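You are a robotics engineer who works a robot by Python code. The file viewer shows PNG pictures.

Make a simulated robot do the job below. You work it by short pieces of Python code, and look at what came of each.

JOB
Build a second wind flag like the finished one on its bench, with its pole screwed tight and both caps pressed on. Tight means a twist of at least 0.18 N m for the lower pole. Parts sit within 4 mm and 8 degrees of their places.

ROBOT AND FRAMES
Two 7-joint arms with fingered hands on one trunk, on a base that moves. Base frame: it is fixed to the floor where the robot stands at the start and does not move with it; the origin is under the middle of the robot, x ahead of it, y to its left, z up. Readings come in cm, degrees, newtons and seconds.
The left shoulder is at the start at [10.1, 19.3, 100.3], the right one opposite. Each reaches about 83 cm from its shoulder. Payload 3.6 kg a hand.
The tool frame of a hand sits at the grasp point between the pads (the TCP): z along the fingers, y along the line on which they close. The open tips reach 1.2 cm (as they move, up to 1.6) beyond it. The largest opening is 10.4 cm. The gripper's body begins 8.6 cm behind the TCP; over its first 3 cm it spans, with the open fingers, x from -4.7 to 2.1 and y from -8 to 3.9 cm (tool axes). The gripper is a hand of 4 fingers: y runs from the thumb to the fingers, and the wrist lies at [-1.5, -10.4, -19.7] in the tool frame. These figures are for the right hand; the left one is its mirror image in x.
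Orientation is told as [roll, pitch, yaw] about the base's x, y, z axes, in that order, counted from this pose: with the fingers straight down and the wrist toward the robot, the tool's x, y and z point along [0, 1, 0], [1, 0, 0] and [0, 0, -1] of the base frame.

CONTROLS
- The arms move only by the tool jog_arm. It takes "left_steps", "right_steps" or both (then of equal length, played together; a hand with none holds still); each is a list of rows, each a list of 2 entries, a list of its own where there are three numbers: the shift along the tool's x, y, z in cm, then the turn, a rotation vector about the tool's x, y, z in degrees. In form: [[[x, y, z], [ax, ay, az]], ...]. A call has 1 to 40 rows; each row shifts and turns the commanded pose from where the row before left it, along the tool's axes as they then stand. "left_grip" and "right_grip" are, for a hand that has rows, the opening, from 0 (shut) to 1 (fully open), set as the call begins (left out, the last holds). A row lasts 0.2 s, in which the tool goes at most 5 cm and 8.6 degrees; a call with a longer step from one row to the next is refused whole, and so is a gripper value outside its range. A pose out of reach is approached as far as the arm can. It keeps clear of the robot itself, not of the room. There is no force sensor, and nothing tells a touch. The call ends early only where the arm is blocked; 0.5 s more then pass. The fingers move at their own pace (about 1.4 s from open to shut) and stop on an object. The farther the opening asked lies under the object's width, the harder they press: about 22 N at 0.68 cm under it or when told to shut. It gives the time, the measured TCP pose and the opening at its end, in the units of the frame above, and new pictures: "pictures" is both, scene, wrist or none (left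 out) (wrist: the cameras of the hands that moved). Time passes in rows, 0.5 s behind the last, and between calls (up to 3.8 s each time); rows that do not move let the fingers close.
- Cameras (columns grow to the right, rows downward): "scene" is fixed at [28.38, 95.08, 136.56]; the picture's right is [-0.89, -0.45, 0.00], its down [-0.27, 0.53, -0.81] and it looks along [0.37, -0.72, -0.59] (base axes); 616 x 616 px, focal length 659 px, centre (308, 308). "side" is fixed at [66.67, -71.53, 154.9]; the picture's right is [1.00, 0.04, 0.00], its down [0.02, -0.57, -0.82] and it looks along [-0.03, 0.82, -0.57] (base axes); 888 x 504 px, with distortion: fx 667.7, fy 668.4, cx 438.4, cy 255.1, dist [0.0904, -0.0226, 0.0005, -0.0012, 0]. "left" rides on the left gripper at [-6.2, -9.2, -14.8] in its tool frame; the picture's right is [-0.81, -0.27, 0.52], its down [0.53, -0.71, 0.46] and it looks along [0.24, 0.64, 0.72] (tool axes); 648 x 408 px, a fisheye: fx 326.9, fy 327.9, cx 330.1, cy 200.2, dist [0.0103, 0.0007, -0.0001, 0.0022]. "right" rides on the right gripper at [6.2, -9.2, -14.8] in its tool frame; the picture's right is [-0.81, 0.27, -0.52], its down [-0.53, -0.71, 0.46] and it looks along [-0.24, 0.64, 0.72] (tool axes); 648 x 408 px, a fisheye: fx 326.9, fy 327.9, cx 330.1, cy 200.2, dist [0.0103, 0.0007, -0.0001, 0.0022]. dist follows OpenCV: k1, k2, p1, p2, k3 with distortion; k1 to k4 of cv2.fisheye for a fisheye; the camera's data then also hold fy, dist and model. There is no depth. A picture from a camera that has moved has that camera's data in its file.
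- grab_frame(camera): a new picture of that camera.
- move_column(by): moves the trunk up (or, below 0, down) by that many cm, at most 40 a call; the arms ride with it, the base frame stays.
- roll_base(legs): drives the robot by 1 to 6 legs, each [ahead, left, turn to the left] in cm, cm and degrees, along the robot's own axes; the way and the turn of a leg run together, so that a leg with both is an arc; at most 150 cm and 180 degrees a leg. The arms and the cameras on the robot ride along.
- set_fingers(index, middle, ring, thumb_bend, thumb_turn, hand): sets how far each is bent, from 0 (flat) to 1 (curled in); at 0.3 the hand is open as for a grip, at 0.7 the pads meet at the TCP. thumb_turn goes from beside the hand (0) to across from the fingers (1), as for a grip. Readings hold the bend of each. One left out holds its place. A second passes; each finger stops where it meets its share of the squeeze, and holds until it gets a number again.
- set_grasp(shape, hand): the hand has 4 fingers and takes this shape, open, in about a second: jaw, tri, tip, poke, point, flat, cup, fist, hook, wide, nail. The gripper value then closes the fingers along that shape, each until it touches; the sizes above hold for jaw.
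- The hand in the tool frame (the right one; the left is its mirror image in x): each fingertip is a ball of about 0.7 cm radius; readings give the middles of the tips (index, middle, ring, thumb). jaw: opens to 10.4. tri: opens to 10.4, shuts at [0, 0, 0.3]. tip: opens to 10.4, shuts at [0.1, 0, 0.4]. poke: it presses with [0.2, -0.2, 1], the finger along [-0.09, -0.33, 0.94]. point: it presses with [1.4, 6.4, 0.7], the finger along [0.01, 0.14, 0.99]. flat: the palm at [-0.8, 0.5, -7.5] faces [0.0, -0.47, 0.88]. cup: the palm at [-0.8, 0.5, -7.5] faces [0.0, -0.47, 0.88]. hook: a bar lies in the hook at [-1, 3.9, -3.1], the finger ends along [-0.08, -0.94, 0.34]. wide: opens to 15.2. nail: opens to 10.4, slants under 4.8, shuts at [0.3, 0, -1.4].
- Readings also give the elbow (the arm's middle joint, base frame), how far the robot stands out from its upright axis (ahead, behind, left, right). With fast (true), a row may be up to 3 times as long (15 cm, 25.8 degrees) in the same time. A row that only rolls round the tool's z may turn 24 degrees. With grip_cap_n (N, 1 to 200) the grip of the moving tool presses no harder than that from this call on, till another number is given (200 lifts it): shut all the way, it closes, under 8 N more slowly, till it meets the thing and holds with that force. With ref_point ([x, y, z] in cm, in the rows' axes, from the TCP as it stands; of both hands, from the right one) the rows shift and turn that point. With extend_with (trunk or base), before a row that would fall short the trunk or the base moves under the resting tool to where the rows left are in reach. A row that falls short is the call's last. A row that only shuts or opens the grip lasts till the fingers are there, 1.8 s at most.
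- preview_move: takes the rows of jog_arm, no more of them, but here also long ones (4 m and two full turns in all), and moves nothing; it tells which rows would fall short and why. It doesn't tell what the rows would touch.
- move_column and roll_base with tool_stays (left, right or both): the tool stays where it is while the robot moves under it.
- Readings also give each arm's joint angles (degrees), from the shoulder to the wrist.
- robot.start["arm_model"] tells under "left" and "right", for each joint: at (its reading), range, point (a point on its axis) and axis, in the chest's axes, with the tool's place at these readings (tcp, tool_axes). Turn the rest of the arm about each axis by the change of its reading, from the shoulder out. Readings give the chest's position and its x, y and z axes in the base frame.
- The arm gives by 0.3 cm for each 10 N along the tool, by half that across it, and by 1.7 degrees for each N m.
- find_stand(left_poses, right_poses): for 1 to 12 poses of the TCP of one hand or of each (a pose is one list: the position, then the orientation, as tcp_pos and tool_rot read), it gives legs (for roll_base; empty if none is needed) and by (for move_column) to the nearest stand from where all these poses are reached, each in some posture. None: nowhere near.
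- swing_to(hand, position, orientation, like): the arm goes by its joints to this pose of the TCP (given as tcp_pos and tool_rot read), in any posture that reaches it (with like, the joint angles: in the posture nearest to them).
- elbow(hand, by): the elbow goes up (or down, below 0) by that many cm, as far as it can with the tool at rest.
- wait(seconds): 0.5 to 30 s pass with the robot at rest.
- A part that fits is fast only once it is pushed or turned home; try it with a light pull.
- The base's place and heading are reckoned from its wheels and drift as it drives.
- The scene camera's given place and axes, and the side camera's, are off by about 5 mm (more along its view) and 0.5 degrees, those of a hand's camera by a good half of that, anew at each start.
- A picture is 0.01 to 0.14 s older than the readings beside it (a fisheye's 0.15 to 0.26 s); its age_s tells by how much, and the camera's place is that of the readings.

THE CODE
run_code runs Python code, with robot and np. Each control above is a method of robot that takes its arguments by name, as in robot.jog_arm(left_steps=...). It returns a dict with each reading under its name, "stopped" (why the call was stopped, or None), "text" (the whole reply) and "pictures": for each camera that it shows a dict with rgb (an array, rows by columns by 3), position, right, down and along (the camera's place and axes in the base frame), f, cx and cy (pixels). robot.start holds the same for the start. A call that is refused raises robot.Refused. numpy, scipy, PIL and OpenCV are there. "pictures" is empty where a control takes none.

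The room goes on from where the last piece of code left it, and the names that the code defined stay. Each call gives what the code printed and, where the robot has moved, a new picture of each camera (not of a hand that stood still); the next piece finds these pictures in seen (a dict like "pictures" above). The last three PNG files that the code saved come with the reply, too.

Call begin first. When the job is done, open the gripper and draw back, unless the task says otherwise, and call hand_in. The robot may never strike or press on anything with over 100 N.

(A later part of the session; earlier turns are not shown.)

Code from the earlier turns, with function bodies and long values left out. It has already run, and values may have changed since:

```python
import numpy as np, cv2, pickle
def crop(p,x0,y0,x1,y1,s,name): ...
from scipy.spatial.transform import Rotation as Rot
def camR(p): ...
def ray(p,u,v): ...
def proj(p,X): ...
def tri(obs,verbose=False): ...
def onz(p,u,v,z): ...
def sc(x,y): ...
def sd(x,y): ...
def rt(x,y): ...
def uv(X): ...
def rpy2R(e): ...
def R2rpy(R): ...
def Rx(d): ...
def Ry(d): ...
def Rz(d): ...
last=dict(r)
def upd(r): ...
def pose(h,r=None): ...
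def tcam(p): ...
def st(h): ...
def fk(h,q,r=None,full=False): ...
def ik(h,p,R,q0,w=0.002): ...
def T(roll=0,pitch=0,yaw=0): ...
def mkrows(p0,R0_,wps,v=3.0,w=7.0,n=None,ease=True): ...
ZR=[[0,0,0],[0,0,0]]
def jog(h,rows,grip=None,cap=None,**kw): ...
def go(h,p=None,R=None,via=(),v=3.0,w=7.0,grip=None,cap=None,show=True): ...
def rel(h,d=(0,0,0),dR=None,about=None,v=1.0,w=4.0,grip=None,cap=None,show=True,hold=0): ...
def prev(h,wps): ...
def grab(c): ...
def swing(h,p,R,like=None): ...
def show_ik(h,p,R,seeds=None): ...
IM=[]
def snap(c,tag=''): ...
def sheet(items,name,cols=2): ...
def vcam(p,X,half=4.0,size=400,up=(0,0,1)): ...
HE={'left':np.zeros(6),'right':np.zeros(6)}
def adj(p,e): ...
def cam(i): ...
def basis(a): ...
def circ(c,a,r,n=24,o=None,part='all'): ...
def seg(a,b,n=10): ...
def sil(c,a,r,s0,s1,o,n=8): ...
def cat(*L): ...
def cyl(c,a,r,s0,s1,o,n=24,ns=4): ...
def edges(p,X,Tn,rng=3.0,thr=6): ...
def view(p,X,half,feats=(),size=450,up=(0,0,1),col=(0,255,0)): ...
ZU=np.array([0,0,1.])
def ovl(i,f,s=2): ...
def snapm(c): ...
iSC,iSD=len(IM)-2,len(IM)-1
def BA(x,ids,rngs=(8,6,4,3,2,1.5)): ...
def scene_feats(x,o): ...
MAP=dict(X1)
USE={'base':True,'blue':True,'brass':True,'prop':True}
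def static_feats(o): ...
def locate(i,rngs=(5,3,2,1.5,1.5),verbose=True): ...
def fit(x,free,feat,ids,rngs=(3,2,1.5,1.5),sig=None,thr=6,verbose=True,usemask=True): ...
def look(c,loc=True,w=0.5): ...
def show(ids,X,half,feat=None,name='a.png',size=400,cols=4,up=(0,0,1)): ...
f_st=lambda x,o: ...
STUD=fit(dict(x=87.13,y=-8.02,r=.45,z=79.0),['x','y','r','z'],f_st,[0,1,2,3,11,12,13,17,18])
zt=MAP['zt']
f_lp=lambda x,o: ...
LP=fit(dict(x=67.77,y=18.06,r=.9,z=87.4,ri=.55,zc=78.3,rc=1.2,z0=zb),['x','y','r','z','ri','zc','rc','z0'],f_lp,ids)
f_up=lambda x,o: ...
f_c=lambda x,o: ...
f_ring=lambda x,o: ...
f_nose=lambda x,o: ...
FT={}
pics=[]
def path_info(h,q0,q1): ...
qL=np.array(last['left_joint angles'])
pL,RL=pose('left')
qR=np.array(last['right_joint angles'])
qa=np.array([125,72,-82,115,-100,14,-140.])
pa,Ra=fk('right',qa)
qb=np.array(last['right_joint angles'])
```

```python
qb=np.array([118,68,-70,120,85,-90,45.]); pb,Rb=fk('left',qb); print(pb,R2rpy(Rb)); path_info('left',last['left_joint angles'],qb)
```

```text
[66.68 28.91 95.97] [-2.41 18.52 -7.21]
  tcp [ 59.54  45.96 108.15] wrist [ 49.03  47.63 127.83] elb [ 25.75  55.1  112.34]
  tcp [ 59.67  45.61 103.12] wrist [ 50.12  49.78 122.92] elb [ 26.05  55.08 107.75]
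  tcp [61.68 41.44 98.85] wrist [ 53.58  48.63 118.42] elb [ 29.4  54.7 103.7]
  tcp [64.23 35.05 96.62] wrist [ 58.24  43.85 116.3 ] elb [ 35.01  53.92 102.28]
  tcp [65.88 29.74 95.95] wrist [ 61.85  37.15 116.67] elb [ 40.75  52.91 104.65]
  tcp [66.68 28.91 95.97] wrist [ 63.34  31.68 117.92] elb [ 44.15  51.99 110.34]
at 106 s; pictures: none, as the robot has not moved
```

```python
qb,e=ik('left',np.array([64,36,106.]),T(),[130,65,-70,115,85,-95,40],w=0.02); print(qb,e); path_info('left',last['left_joint angles'],qb)
swing('left',np.array([64,36,106.]),T(),like=qb)
def truepose(h,i):
    a=adj(IM[i],HE[IM[i]['cam']]); b=cam(i); Rd=camR(b).T@camR(a); p,R=IM[i]['hands'][h]
    return b['position']+Rd@(p-a['position']),Rd@R
def fine(h,p,R,i=None,v=1.0,w=3.0,grip=None,via=()):
    if i is None: i=look(h)
    p0,Rr=truepose(h,i)
    r=jog(h,mkrows(p0,Rr,[(a,R if b is None else b) for a,b in via]+[(p,R)],v,w),grip); st(h); return r
BL=np.array([MAP['lx'],MAP['ly'],0])
go('right',BL+[0,0,80],T(),grip=0.76)
i=look('right'); print(truepose('right',i)[0],R2rpy(truepose('right',i)[1]))
fine('right',BL+[0,0,zt+1.4],T(),i)
i=look('right'); print(truepose('right',i)[0],R2rpy(truepose('right',i)[1]),last['right_fingertips'])
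```

```text
[132.5   85.47 -66.31 128.82  86.46 -88.89  42.95] 0.0374789840497284
  tcp [ 59.54  45.96 108.15] wrist [ 49.03  47.63 127.83] elb [ 25.75  55.1  112.34]
  tcp [ 60.78  43.47 105.66] wrist [ 50.28  47.42 125.01] elb [ 27.69  55.31 108.73]
  tcp [ 62.59  39.67 104.76] wrist [ 52.38  44.92 123.96] elb [ 31.01  55.26 107.4 ]
  tcp [ 63.83  36.56 104.99] wrist [ 53.84  41.55 124.38] elb [ 33.9   55.1  108.36]
  tcp [ 64.25  35.36 105.57] wrist [ 54.15  38.81 125.23] elb [ 35.17  54.98 110.54]
  tcp [ 64.02  36.   106.02] wrist [ 53.59  37.49 125.75] elb [ 34.73  54.99 112.49]
left p [ 64.22  36.12 106.17] rpy [-0.2 -0.3  0.3] w 10.39 q [100.1  84.6 -35.7 130.1  83.6 -89.6  43.3] elb [ 34.84  55.05 112.32]
right p [ 65.99 -16.01  79.62] rpy [-0.3  0.1 -0. ] w 8.19 q [ 107.    69.  -100.   135.1   31.1  -67.5   80.8] elb [ 42.96 -42.33 106.65]
loc 27 right [-0.08  0.16  0.03 -0.11 -0.13  0.12] n 161 / 174
[ 65.85 -16.05  79.46] [-0.16  0.23 -0.19]
right p [ 66.17 -15.79  75.74] rpy [-0.3  0.2 -0.1] w 8.19 q [ 101.4   66.5 -101.3  131.1   24.3  -64.8   83.7] elb [ 43.69 -41.61 104.87]
loc 28 right [ 0.01  0.07 -0.01 -0.22 -0.05  0.18] n 127 / 132
[ 66.05 -15.83  75.71] [-0.31  0.16 -0.22] [[0.8, 4.66, 0.43], [-0.81, 4.71, 0.42], [-2.53, -0.75, -5.51], [-0.03, -4.62, 0.27]]
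at 119 s; pictures: scene, right, left, side
```

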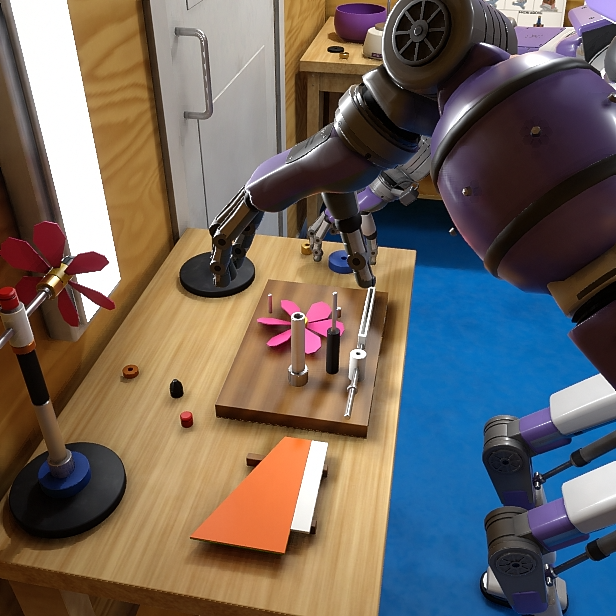

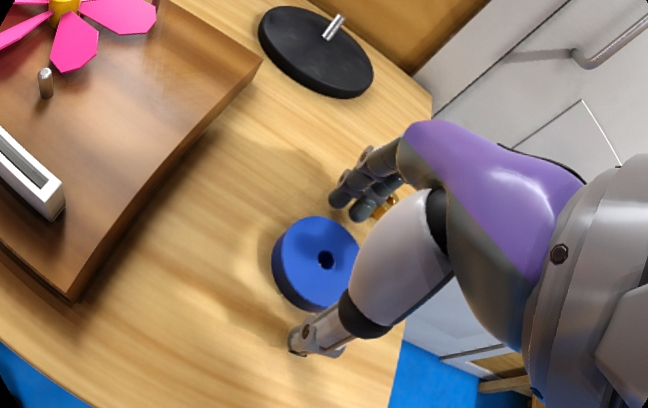

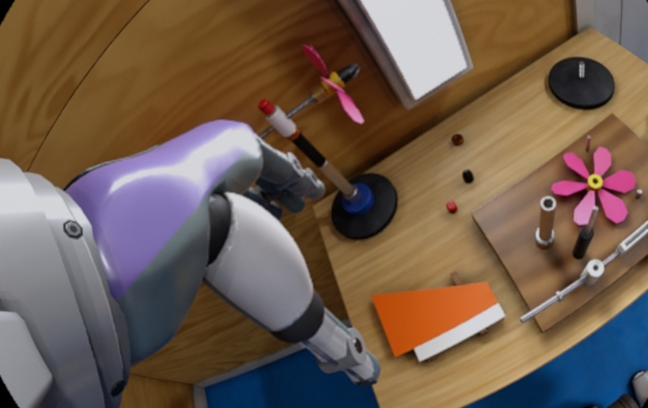

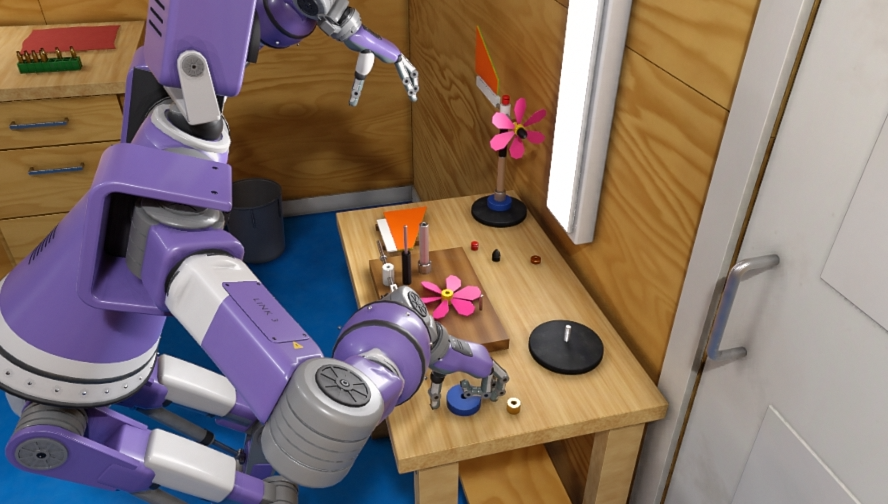

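```python
CMD={'right':truepose('right',i),'left':pose('left')}
_jog0=jog
def jog(h,rows,grip=None,cap=None,**kw):
    r=_jog0(h,rows,grip,cap,**kw)
    p,R=CMD[h]
    for s,a in rows: p=p+R@np.array(s); R=R@Rot.from_rotvec(np.radians(a)).as_matrix()
    CMD[h]=(p,R); return r
def tp(h,i):
    p,R=truepose(h,i); print(h,'true',p,R2rpy(R),'true-cmd',p-CMD[h][0],np.degrees(Rot.from_matrix(R@CMD[h][1].T).as_rotvec())); return p,R
rel('right',[0,0.05,-0.2]); i=look('right'); tp('right',i)
r=jog('right',[ZR],grip=0.0,cap=15); print(r['right_gripper_width'],r['right_fingertips'])
i=look('right'); tp('right',i); ig=i
USE['blue']=False
rel('right',[0,0,3],v=0.8); i=look('right'); tp('right',i); print(last['right_gripper_width'],last['right_fingertips'])
sheet([view(cam(k),truepose('right',k)[0],5,[],500)['ov'] for k in (ig-1,ig,i)],'a.png',3)
```

```text
right p [ 66.09 -15.7   75.58] rpy [-0.4  0.  -0. ] w 8.19 q [ 101.1   66.1 -101.3  130.8   24.   -64.8   83.9] elb [ 43.79 -41.55 105.03]
loc 29 right [ 0.01  0.05 -0.02 -0.19 -0.05  0.1 ] n 123 / 132
right true [ 65.98 -15.76  75.53] [-0.35  0.16 -0.15] true-cmd [-0.07  0.01  0.03] [-0.04  0.    0.08]
4.53 [[0.9, 2.65, 0.39], [-0.85, 2.54, 0.37], [-2.41, -0.74, -5.96], [0.06, -3.47, 0.26]]
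loc 30 right [-0.03 -0.    0.07 -0.31  0.06 -0.07] n 99 / 123
right true [ 66.05 -15.81  75.45] [-0.48  0.23 -0.34] true-cmd [-0.   -0.03 -0.06] [-0.16  0.07 -0.12]
right p [ 66.12 -15.63  78.48] rpy [-0.3 -0.  -0.2] w 4.4 q [104.2  67.5 -99.8 133.6  28.5 -67.1  82. ] elb [ 43.61 -41.98 106.36]
loc 31 right [ 0.03  0.09 -0.01 -0.26 -0.04  0.06] n 110 / 121
right true [ 65.98 -15.73  78.45] [-0.31  0.21 -0.36] true-cmd [-0.08  0.05 -0.06] [ 0.01  0.05 -0.14]
4.4 [[0.9, 2.65, 0.39], [-0.92, 2.47, 0.37], [-2.5, -0.39, -6.59], [0.01, -3.49, 0.27]]
at 124 s; pictures: scene, right, side, a.png
```

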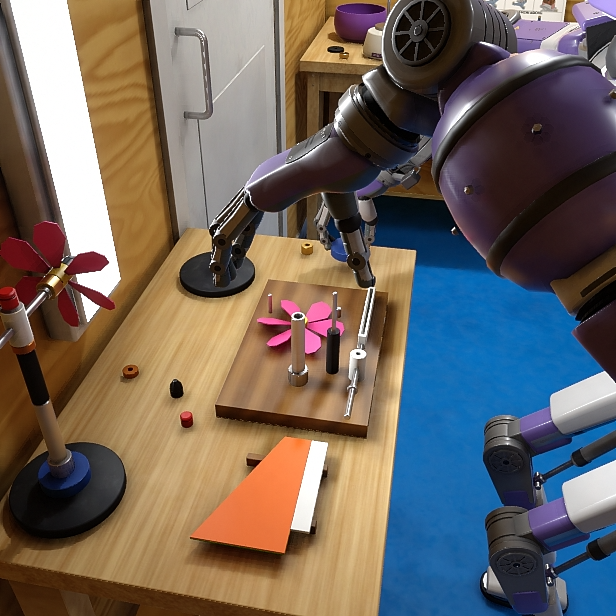

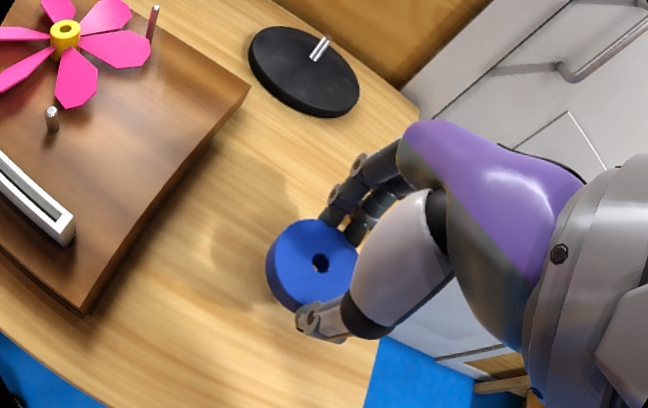

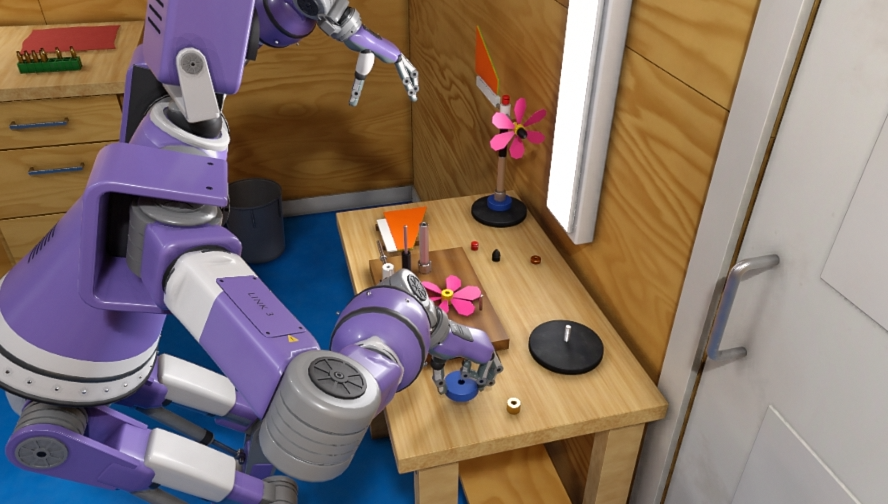

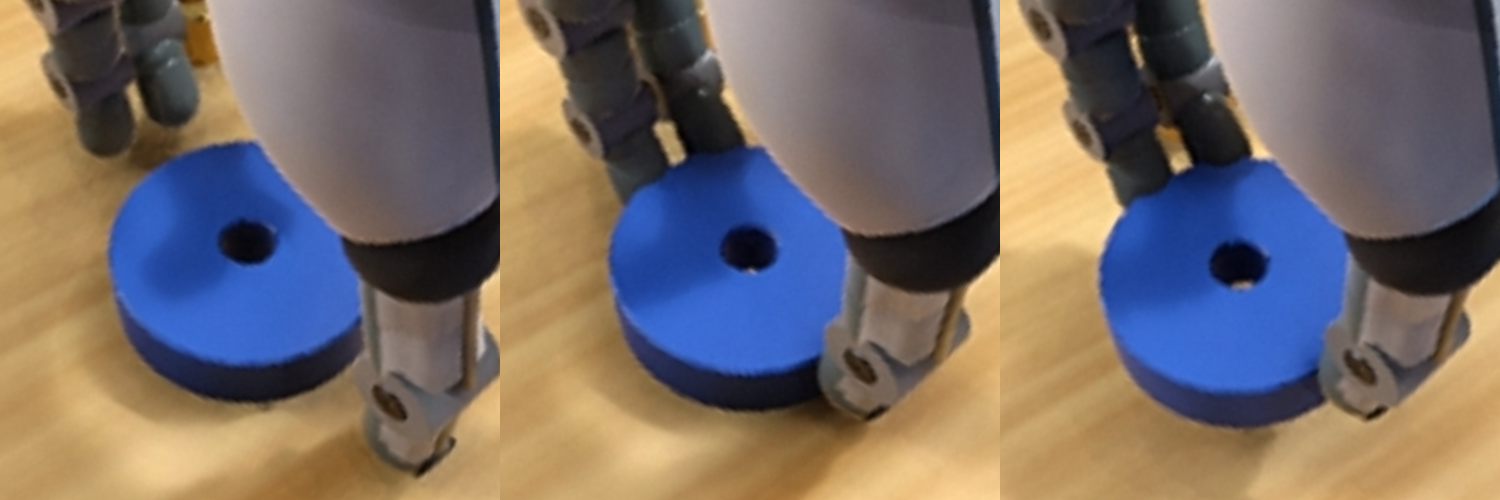

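```python
def resync(h,force=False):
    p,R=pose(h)
    if force or np.linalg.norm(p-CMD[h][0])>0.7 or np.degrees(Rot.from_matrix(R@CMD[h][1].T).magnitude())>2:
        print('resync',h,p-CMD[h][0],np.degrees(Rot.from_matrix(R@CMD[h][1].T).as_rotvec())); CMD[h]=(p,R)
def go(h,p=None,R=None,via=(),v=3.0,w=7.0,grip=None,cap=None,show=True,sync=True):
    p0,Rr=CMD[h]; p=p0 if p is None else np.array(p,float); R=Rr if R is None else R
    wps=[(a,R if b is None else b) for a,b in via]+[(p,R)]
    r=jog(h,mkrows(p0,Rr,wps,v,w),grip,cap)
    if show: st(h)
    if sync: resync(h)
    return r
def rel(h,d=(0,0,0),dR=None,about=None,v=1.0,w=4.0,grip=None,cap=None,show=True,hold=0,sync=True):
    p0,Rr=CMD[h]; dR=np.eye(3) if dR is None else dR
    c=p0 if about is None else np.array(about,float)
    p1=c+dR@(p0-c)+np.array(d,float)
    r=jog(h,mkrows(p0,Rr,[(p1,dR@Rr)],v,w)+[ZR]*hold,grip,cap)
    if show: st(h)
    if sync: resync(h)
    return r
def axis_of(x): 
    a=np.array([x['ax'],x['ay'],1.]); return a/np.linalg.norm(a)
f_disc=lambda x,o:cat(cyl([x['x'],x['y'],x['z']],axis_of(x),MAP['lR'],-MAP['lh'],0,o,40,2),circ([x['x'],x['y'],x['z']],axis_of(x),MAP['lr'],14))
SP=np.array([STUD['x']+.03,STUD['y']-.02,0])
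go('right',SP+[0.3,0,82.5],T(yaw=15),via=[([68,-15,83],T())])
show_ik('left',[80,8,88],T(yaw=-45,pitch=-35),[last['left_joint angles']])
go('left',[77,9,92],T(yaw=-45,pitch=-25),via=[([70,22,103],T(yaw=-30))])
iL=look('left'); iR=look('right'); tp('left',iL); tp('right',iR); iS=snapm('side')
```

```text
right p [87.26 -7.64 82.76] rpy [ 0.2  0.1 15.5] w 4.39 q [113.9  37.4 -92.   84.   60.6 -52.   41.3] elb [ 55.99 -30.94 106.55]
left [ 75.  44. -53. 110.  45. -30.  15.] err 0.00 elb [47.64 44.27 94.29]
left p [76.87  8.93 91.76] rpy [ -0. -25. -45.] w 10.39 q [ 82.5  45.4 -49.6 118.6  52.7 -50.2  18. ] elb [49.29 44.78 96.32]
loc 32 left [-0.08 -0.06  0.2  -0.14  0.19 -0.06] n 124 / 144
loc 33 right [-0.01  0.13 -0.1  -0.19 -0.05 -0.04] n 53 / 62
left true [77.03  8.83 91.72] [ -0.25 -24.8  -44.97] true-cmd [ 0.03 -0.17 -0.28] [-0.02  0.3  -0.08]
right true [87.11 -7.78 82.7 ] [ 0.16  0.09 15.35] true-cmd [-0.27  0.22  0.2 ] [0.13 0.13 0.35]
at 132 s; pictures: scene, right, left, side
```

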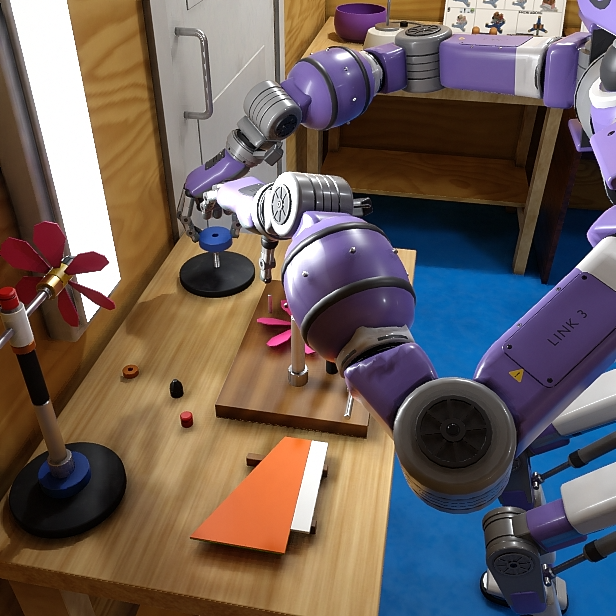

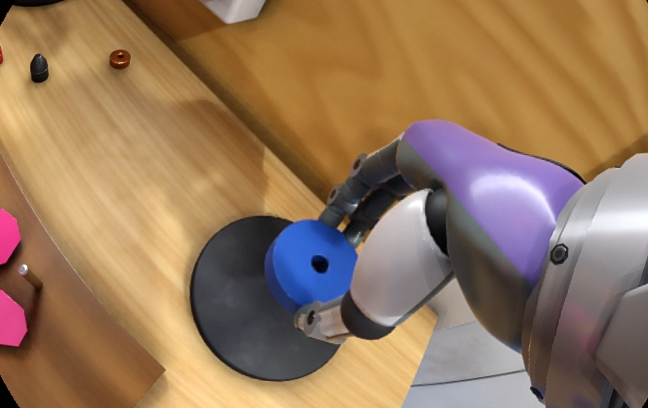

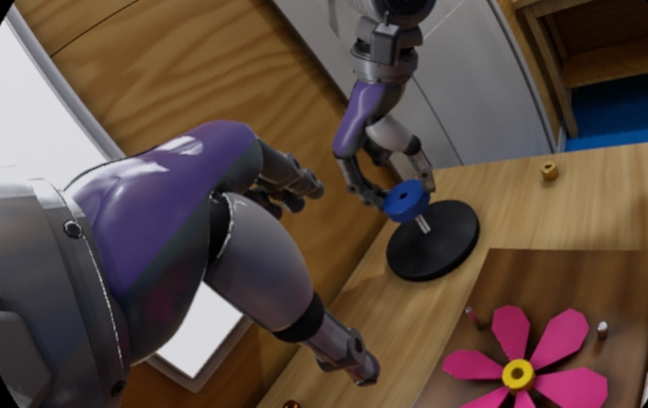

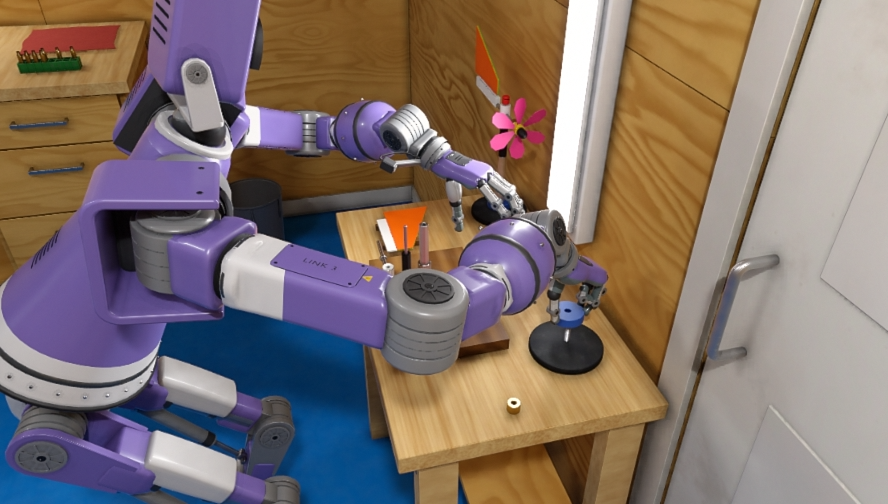

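```python
iC=snapm('scene')
for k in (iS,iC): locate(k)
D=fit(dict(x=86.7,y=-7.9,z=82.9,ax=0,ay=0),['x','y','z','ax','ay'],f_disc,[iR,iL,iS,iC],rngs=(6,4,3,2,1.5,1.5),sig=dict(ax=.05,ay=.05))
for ids in ([iR],[iR,iL],[iS,iC],[iR,iC]): fit(D,['x','y','z','ax','ay'],f_disc,ids,rngs=(2,1.5),sig=dict(ax=.05,ay=.05))
fit(STUD,['x','y'],f_st,[iL,iS,iC])
show([iR,iL,iS,iC],[87,-8,81],4.5,[lambda o:f_disc(D,o),lambda o:f_st(STUD,o)],size=600,cols=2)
```

```text
loc 34 side [-0.02 -0.01 -0.02 -0.01  0.03  0.04] n 182 / 218
loc 35 scene [ 0.01 -0.06  0.04 -0.04  0.   -0.02] n 174 / 230
{'x': 86.833, 'y': -7.606, 'z': 82.598, 'ax': -0.014, 'ay': 0.049} sd [0.008, 0.006, 0.01, 0.005, 0.005] med 0.25 n 231 / 283
{'x': 86.864, 'y': -7.606, 'z': 82.552, 'ax': -0.023, 'ay': 0.051} sd [0.03, 0.01, 0.054, 0.008, 0.011] med 0.15 n 49 / 53
{'x': 86.822, 'y': -7.597, 'z': 82.634, 'ax': -0.015, 'ay': 0.059} sd [0.012, 0.008, 0.017, 0.006, 0.007] med 0.26 n 108 / 127
{'x': 86.802, 'y': -7.6, 'z': 82.58, 'ax': -0.008, 'ay': 0.044} sd [0.015, 0.016, 0.012, 0.009, 0.007] med 0.22 n 132 / 155
{'x': 86.847, 'y': -7.607, 'z': 82.579, 'ax': -0.022, 'ay': 0.045} sd [0.011, 0.008, 0.017, 0.007, 0.007] med 0.23 n 117 / 131
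{'x': 86.841, 'y': -7.875} sd [0.019, 0.025] med 0.25 n 40 / 49
at 132 s; pictures: a.png
```

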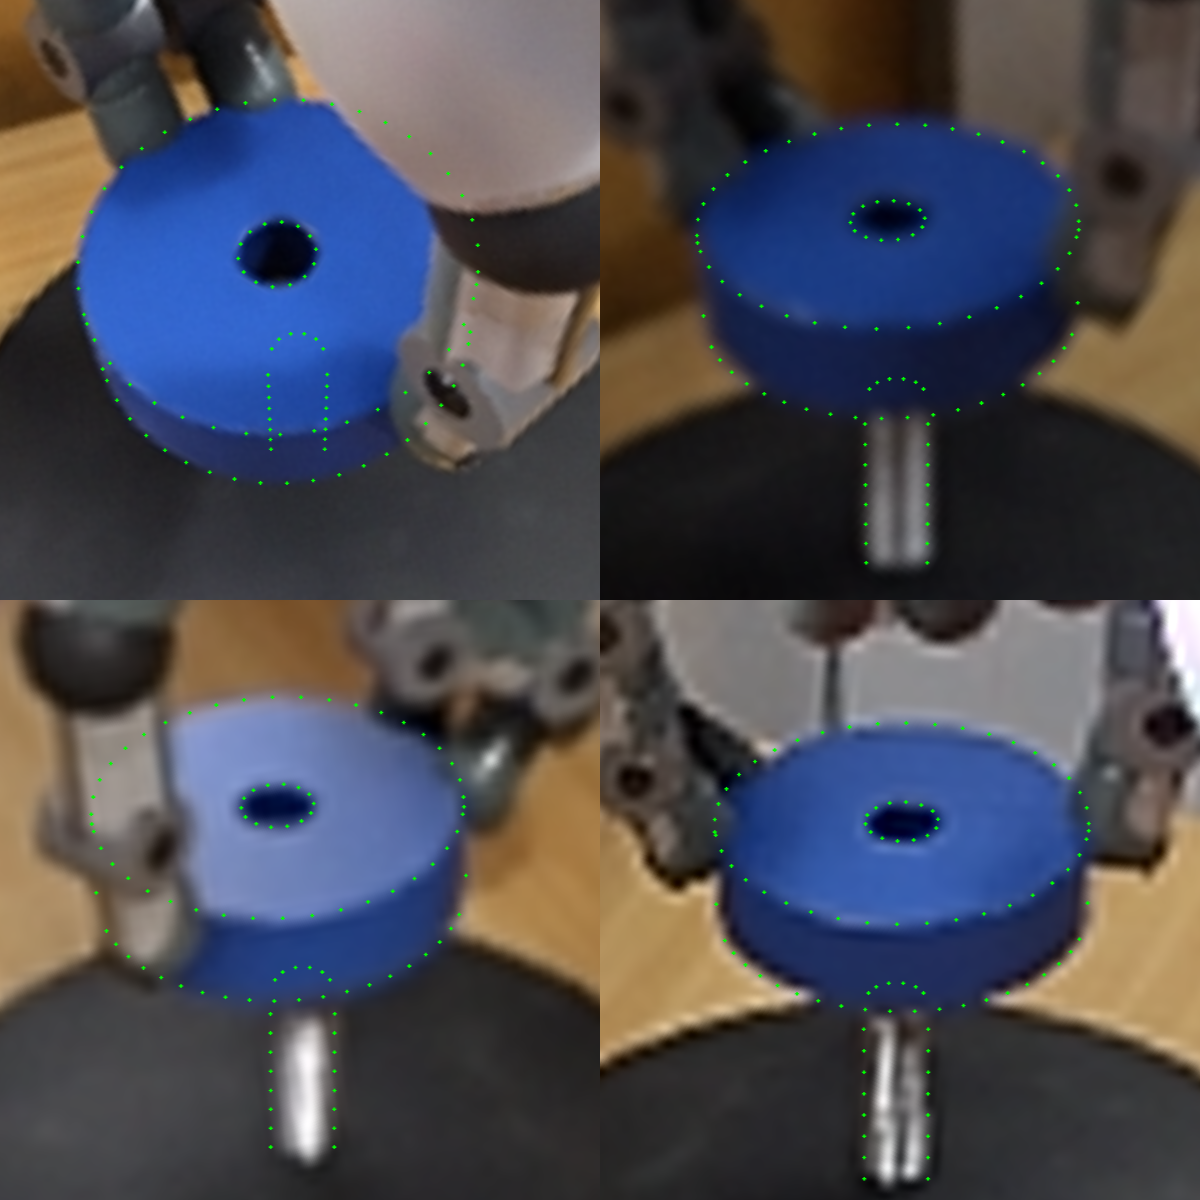

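```python
def align_R(a,b):
    a=np.array(a,float)/np.linalg.norm(a); b=np.array(b,float)/np.linalg.norm(b); c=np.cross(a,b); s=np.linalg.norm(c)
    return np.eye(3) if s<1e-9 else Rot.from_rotvec(c/s*np.arctan2(s,a@b)).as_matrix()
def ctr(x): return np.array([x['x'],x['y'],x['z']])
def looks(cs=('right','left','side','scene'),w=0.6):
    upd(robot.wait(seconds=w)); ids=[snapm(c) for c in cs]
    for k in ids: locate(k,verbose=IM[k]['cam'] in('left','right'))
    return ids
AX=np.array([87.12,-8.01,0])
b=ctr(D)-axis_of(D)*MAP['lh']
rel('right',AX+[0,0,79.7]-b,align_R(axis_of(D),ZU),about=b)
ids=looks()
D=fit(dict(x=AX[0],y=AX[1],z=79.7+1.53,ax=0,ay=0),['x','y','z','ax','ay'],f_disc,ids,rngs=(3,2,1.5,1.5),sig=dict(ax=.05,ay=.05))
f_base=lambda x,o:cat(circ([x['x'],x['y'],zt+MAP['bh']],ZU,MAP['bR'],64,o,'far'),circ([x['x'],x['y'],zt],ZU,MAP['bR'],64,o,'near'))
B=fit(dict(x=AX[0],y=AX[1]),['x','y'],f_base,ids)
print(ctr(D)-axis_of(D)*1.53)
```

```text
right p [87.86 -8.2  81.36] rpy [ 3.2 -0.4 15.4] w 4.25 q [112.3  38.2 -90.6  82.1  63.1 -49.   38.7] elb [ 55.95 -31.24 105.28]
loc 36 right [ 0.01  0.06  0.05 -0.03 -0.04  0.14] n 54 / 68
loc 37 left [-0.06 -0.06  0.19 -0.14  0.18 -0.05] n 120 / 144
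{'x': 87.192, 'y': -8.022, 'z': 81.135, 'ax': -0.008, 'ay': 0.001} sd [0.008, 0.006, 0.01, 0.005, 0.005] med 0.24 n 234 / 280
{'x': 87.139, 'y': -8.02} sd [0.008, 0.009] med 0.13 n 191 / 219
[87.2  -8.02 79.61]
at 133 s; pictures: scene, right, side
```

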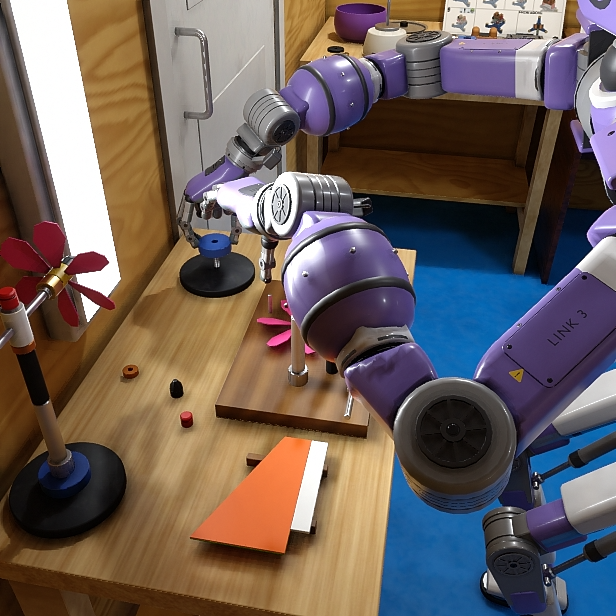

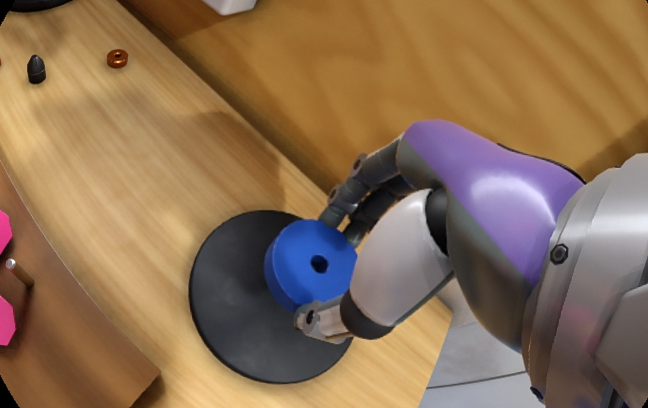

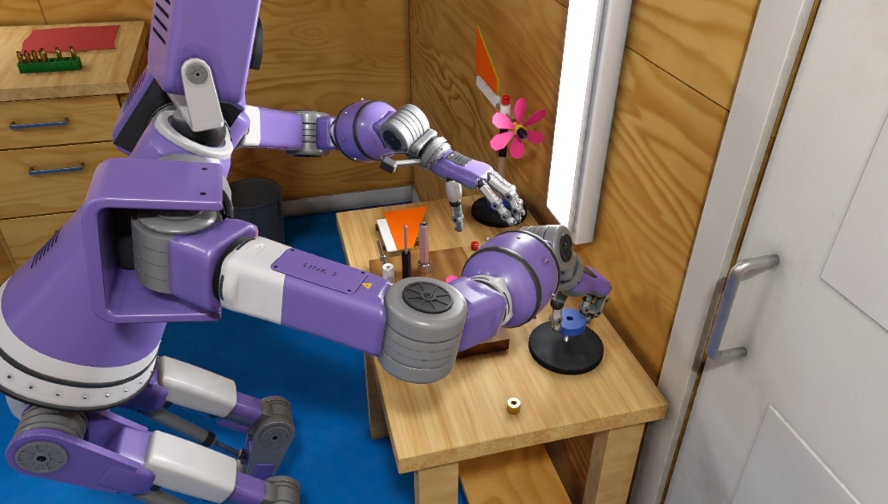

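```python
rel('right',[-0.07,0,0],show=False); rel('right',[0,0,-0.7],v=0.15)
ids=looks(); tp('right',ids[0])
D=fit(dict(D,x=AX[0],z=D['z']-.7),['x','y','z','ax','ay'],f_disc,ids,rngs=(4,3,2,1.5,1.5),sig=dict(ax=.05,ay=.05))
show(ids,[87,-8,79],4.5,[lambda o:f_disc(D,o)],size=400,cols=4)
```

```text
right p [87.62 -8.27 80.59] rpy [ 3.2 -0.4 15.4] w 4.25 q [111.5  38.  -90.6  81.8  62.3 -48.4  39. ] elb [ 55.82 -31.37 104.66]
loc 40 right [ 0.    0.16 -0.03 -0.18 -0.13  0.12] n 53 / 67
loc 41 left [-0.07 -0.06  0.18 -0.13  0.18 -0.04] n 120 / 140
right true [87.45 -8.36 80.5 ] [ 3.33 -0.21 15.29] true-cmd [-0.15  0.04  0.1 ] [ 0.47 -0.15  0.29]
{'x': 87.154, 'y': -7.994, 'z': 80.439, 'ax': -0.006, 'ay': 0.002} sd [0.008, 0.006, 0.01, 0.005, 0.005] med 0.23 n 237 / 281
at 136 s; pictures: scene, right, side, a.png
```

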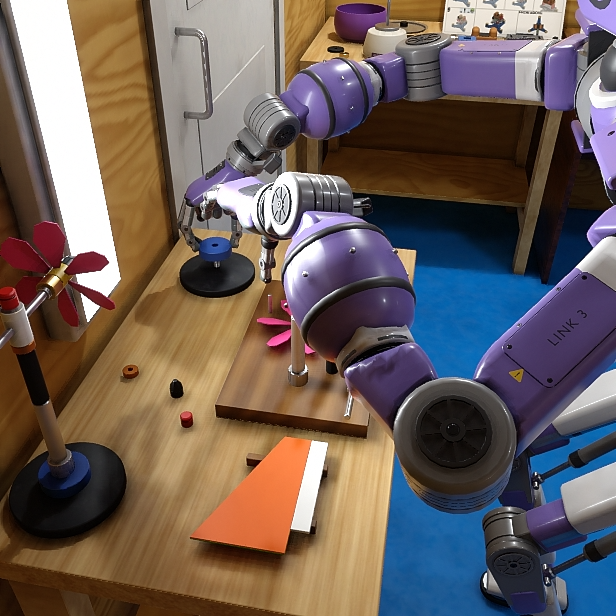

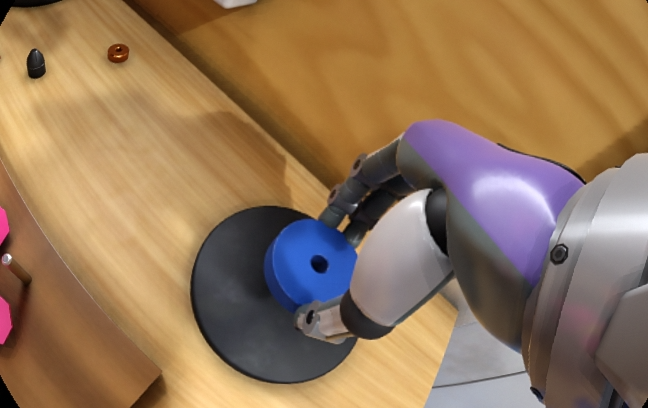

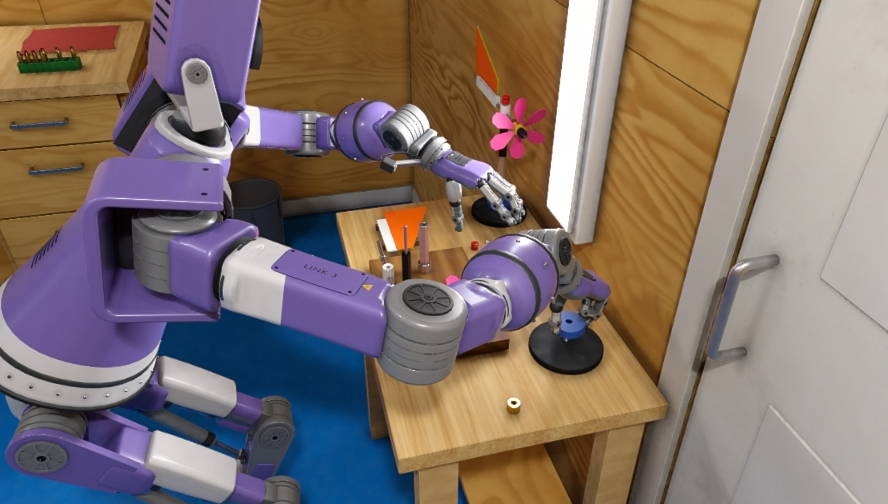

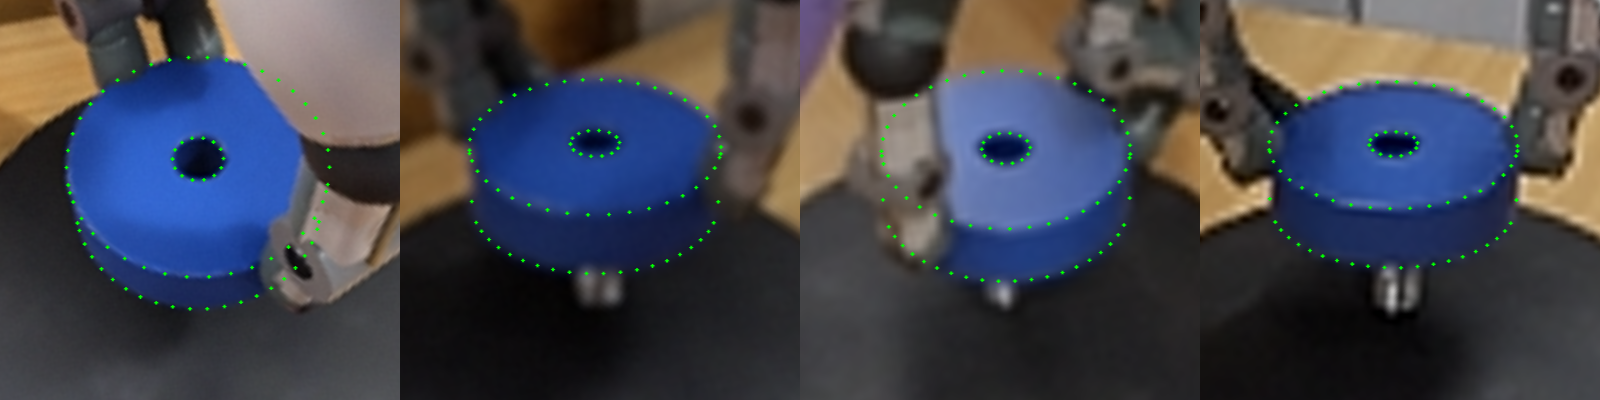

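```python
rel('right',[0,0,-3.45],v=0.4)
ids=looks(); tp('right',ids[0])
D=fit(dict(D,z=D['z']-3.45),['x','y','z','ax','ay'],f_disc,ids,rngs=(4,3,2,1.5,1.5),sig=dict(ax=.05,ay=.05))
if D['z']<77.2:
    jog('right',[ZR],grip=0.72); rel('right',[0,0,9],v=2)
    ids=looks(); D=fit(dict(D,z=76.87),['x','y','z','ax','ay'],f_disc,ids,sig=dict(ax=.05,ay=.05)); B=fit(B,['x','y'],f_base,ids)
show(ids,[87,-8,77],4.5,[lambda o:f_disc(D,o)],size=400,cols=4)
```

```text
right p [87.73 -7.93 77.8 ] rpy [ 3.3 -0.5 15.4] w 4.25 q [108.4  36.9 -90.6  79.3  60.3 -45.5  39. ] elb [ 55.96 -30.45 102.93]
resync right [0.13 0.46 0.85] [ 0.52 -0.43  0.4 ]
loc 44 right [ 0.01  0.09  0.07 -0.09  0.09 -0.1 ] n 49 / 59
loc 45 left [ 0.02  0.01  0.12 -0.17  0.33 -0.07] n 129 / 147
right true [87.74 -8.05 77.72] [ 3.15 -0.35 15.38] true-cmd [ 0.01 -0.12 -0.08] [-0.19  0.1  -0.02]
{'x': 87.15, 'y': -7.942, 'z': 77.822, 'ax': -0.007, 'ay': 0.009} sd [0.009, 0.007, 0.011, 0.005, 0.005] med 0.26 n 210 / 277
at 139 s; pictures: scene, right, side, a.png
```

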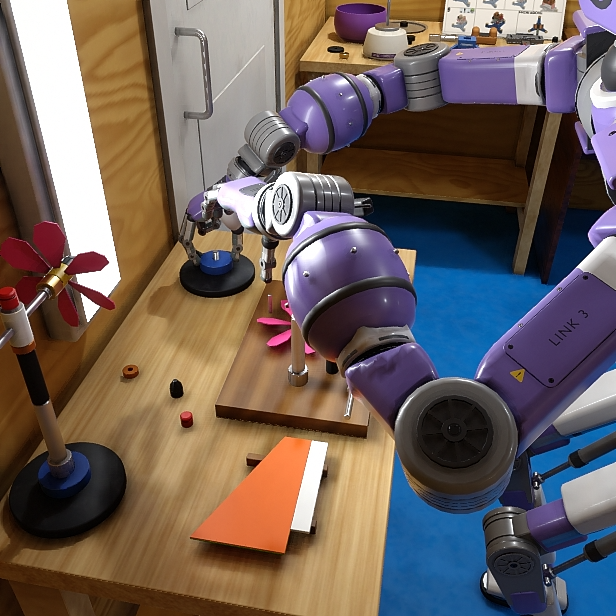

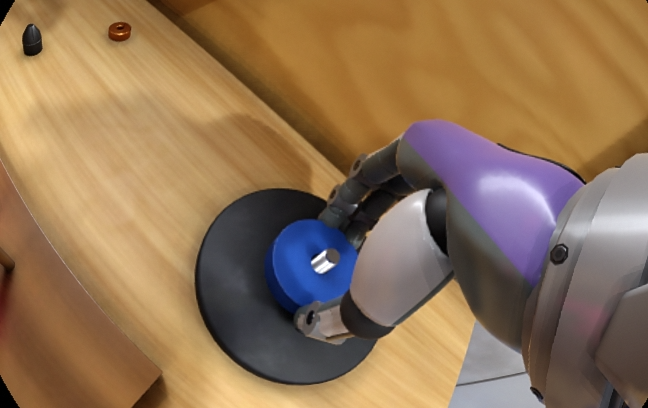

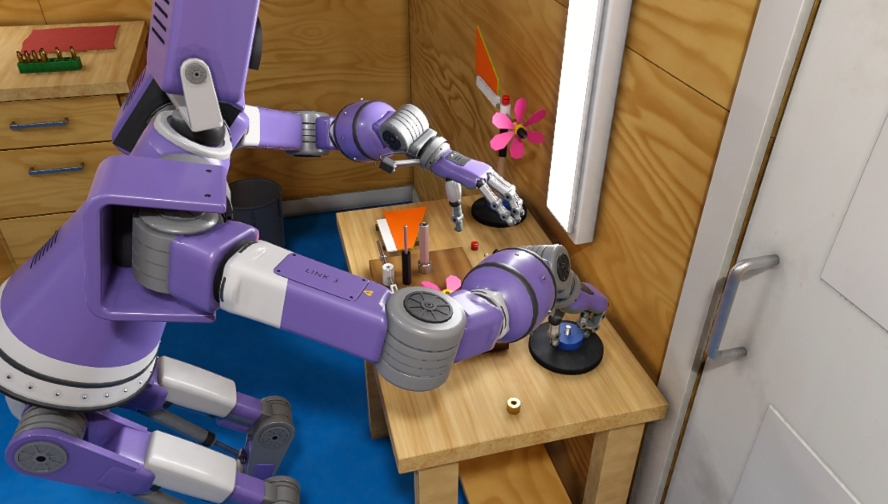

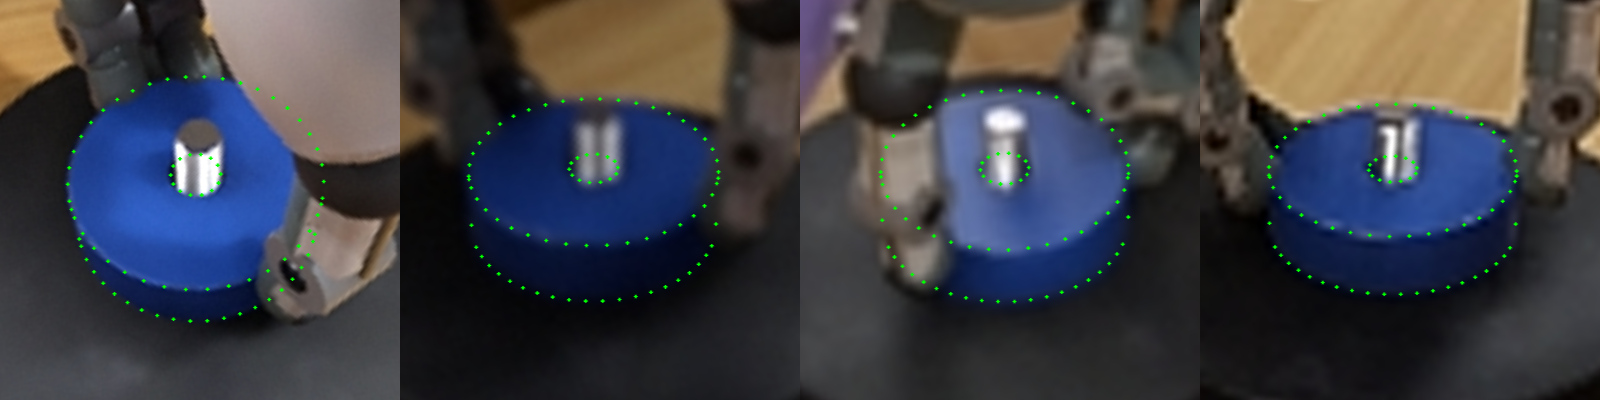

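```python
rel('right',[0,0,0.6],v=0.3,sync=False)
jog('right',[ZR],grip=0.72); rel('right',[0,0,8],v=2,sync=False)
ids=looks(); tp('right',ids[0])
D=fit(D,['x','y','z','ax','ay'],f_disc,ids,sig=dict(ax=.05,ay=.05)); B=fit(B,['x','y'],f_base,ids)
f_rd=lambda x,o:cat(circ([x['x'],x['y'],x['z']],ZU,MAP['lR'],32),circ([x['x'],x['y'],x['z']-MAP['lh']],ZU,MAP['lR'],32,o,'near'))
RD=fit(dict(x=MAP['rx'],y=MAP['ry'],z=77.8),['x','y','z'],f_rd,[4,6,7,8,9,15,iSC,iSD])
vs=[view(cam(k),[87,-8,77],4.5,[lambda o:f_disc(D,o)],400)['ov'] for k in ids]+[view(cam(k),[90.9,39.3,77],4.5,[lambda o:f_rd(RD,o)],400)['ov'] for k in (7,9,15,iSC)]
sheet(vs,'a.png',4)
```

```text
right p [87.73 -8.08 77.83] rpy [ 3.2 -0.3 15.5] w 4.26 q [108.5  37.  -90.5  79.6  60.3 -45.9  39. ] elb [ 55.83 -30.45 103.29]
right p [87.81 -8.18 85.72] rpy [ 3.2 -0.3 15.5] w 7.57 q [116.4  39.4 -88.4  84.6  66.3 -54.1  37.6] elb [ 55.99 -31.71 106.84]
loc 48 right [-0.07  0.04  0.09 -0.24  0.13 -0.12] n 74 / 86
loc 49 left [-0.09 -0.06  0.17 -0.03  0.26 -0.  ] n 136 / 152
right true [87.8  -8.22 85.59] [ 2.97 -0.14 15.41] true-cmd [ 0.07 -0.28 -0.81] [-0.41  0.26  0.01]
{'x': 87.146, 'y': -7.968, 'z': 77.818, 'ax': -0.01, 'ay': 0.009} sd [0.008, 0.007, 0.011, 0.005, 0.005] med 0.14 n 266 / 307
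{'x': 87.138, 'y': -8.027} sd [0.007, 0.009] med 0.12 n 235 / 244
{'x': 90.855, 'y': 39.287, 'z': 77.84} sd [0.012, 0.007, 0.013] med 0.25 n 285 / 358
at 143 s; pictures: scene, right, side, a.png
```

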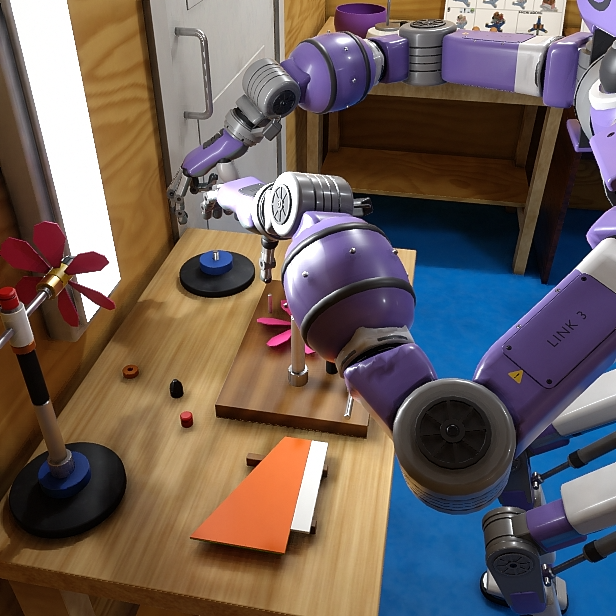

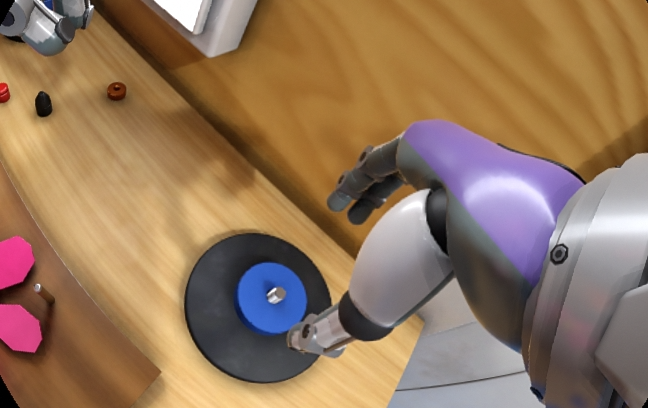

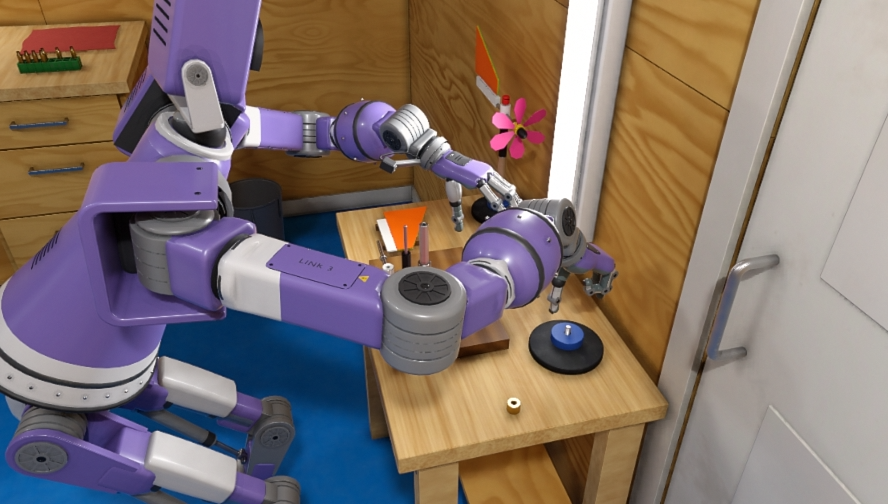

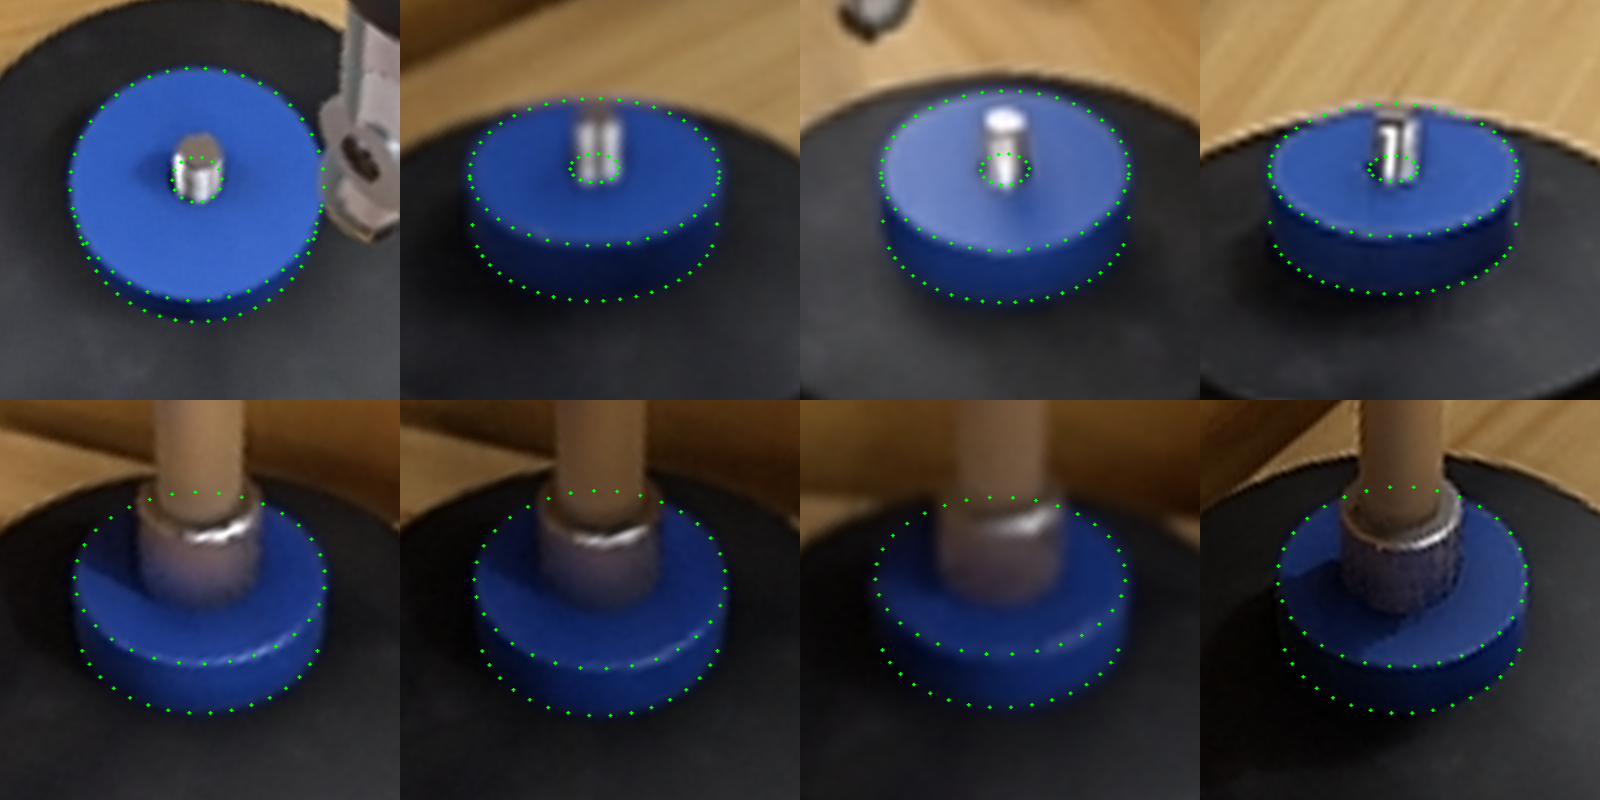

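```python
CMD['right']=truepose('right',ids[0]); CMD['left']=truepose('left',ids[1])
def resync(h,force=False):
    p,R=pose(h); d=p-CMD[h][0]; a=np.degrees(Rot.from_matrix(R@CMD[h][1].T).as_rotvec())
    if np.linalg.norm(d)>0.6 or np.linalg.norm(a)>1.5: print('  !! off command',h,d,a)
    if force: CMD[h]=(p,R)
go('right',[80,-20,90],T(roll=30),via=[([86,-12,90],T(roll=10,yaw=10))])
upd(robot.set_grasp(shape='tip',hand='right')); upd(robot.set_grasp(shape='tri',hand='left'))
LPp=np.array([LP['x'],LP['y'],0])
go('left',LPp+[0,0,93],T(yaw=-30),via=[([74,12,97],T(yaw=-40,pitch=-10))],grip=0.42)
i=look('left'); CMD['left']=tp('left',i)
go('left',LPp+[0,0,89.5],T(yaw=-30),v=1.5); i=look('left'); tp('left',i); print(last['left_fingertips'])
```

```text
right p [ 79.81 -19.94  90.3 ] rpy [30.1 -0.2 -0.1] w 7.57 q [109.1  70.5 -79.3 100.3  89.3 -42.4  38.1] elb [ 42.79 -43.01 107.34]
left p [67.63 18.1  93.22] rpy [ -0.   -0.2 -29.7] w 4.38 q [ 92.5  56.1 -48.6 133.1  64.7 -83.2  37.6] elb [ 47.52  49.03 101.93]
loc 52 left [0.05 0.13 0.07 0.03 0.18 0.1 ] n 221 / 234
left true [67.58 18.11 93.08] [ -0.07  -0.1  -29.97] true-cmd [-0.15  0.06  0.07] [-0.12 -0.05  0.03]
left p [67.78 17.97 89.46] rpy [  0.   -0.2 -29.8] w 4.38 q [ 87.2  56.5 -50.9 132.9  58.9 -78.8  37.1] elb [ 46.55  49.07 100.57]
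loc 53 left [ 0.01  0.09  0.19 -0.01  0.16  0.12] n 218 / 227
left true [67.82 18.03 89.28] [ -0.03  -0.08 -29.96] true-cmd [ 0.09 -0.02 -0.22] [-0.07 -0.06  0.04]
[[-0.94, 2.89, 0.41], [0.79, 2.82, 0.38], [2.46, -0.69, -5.49], [-0.03, -2.98, 0.3]]
at 152 s; pictures: scene, right, left, side
```

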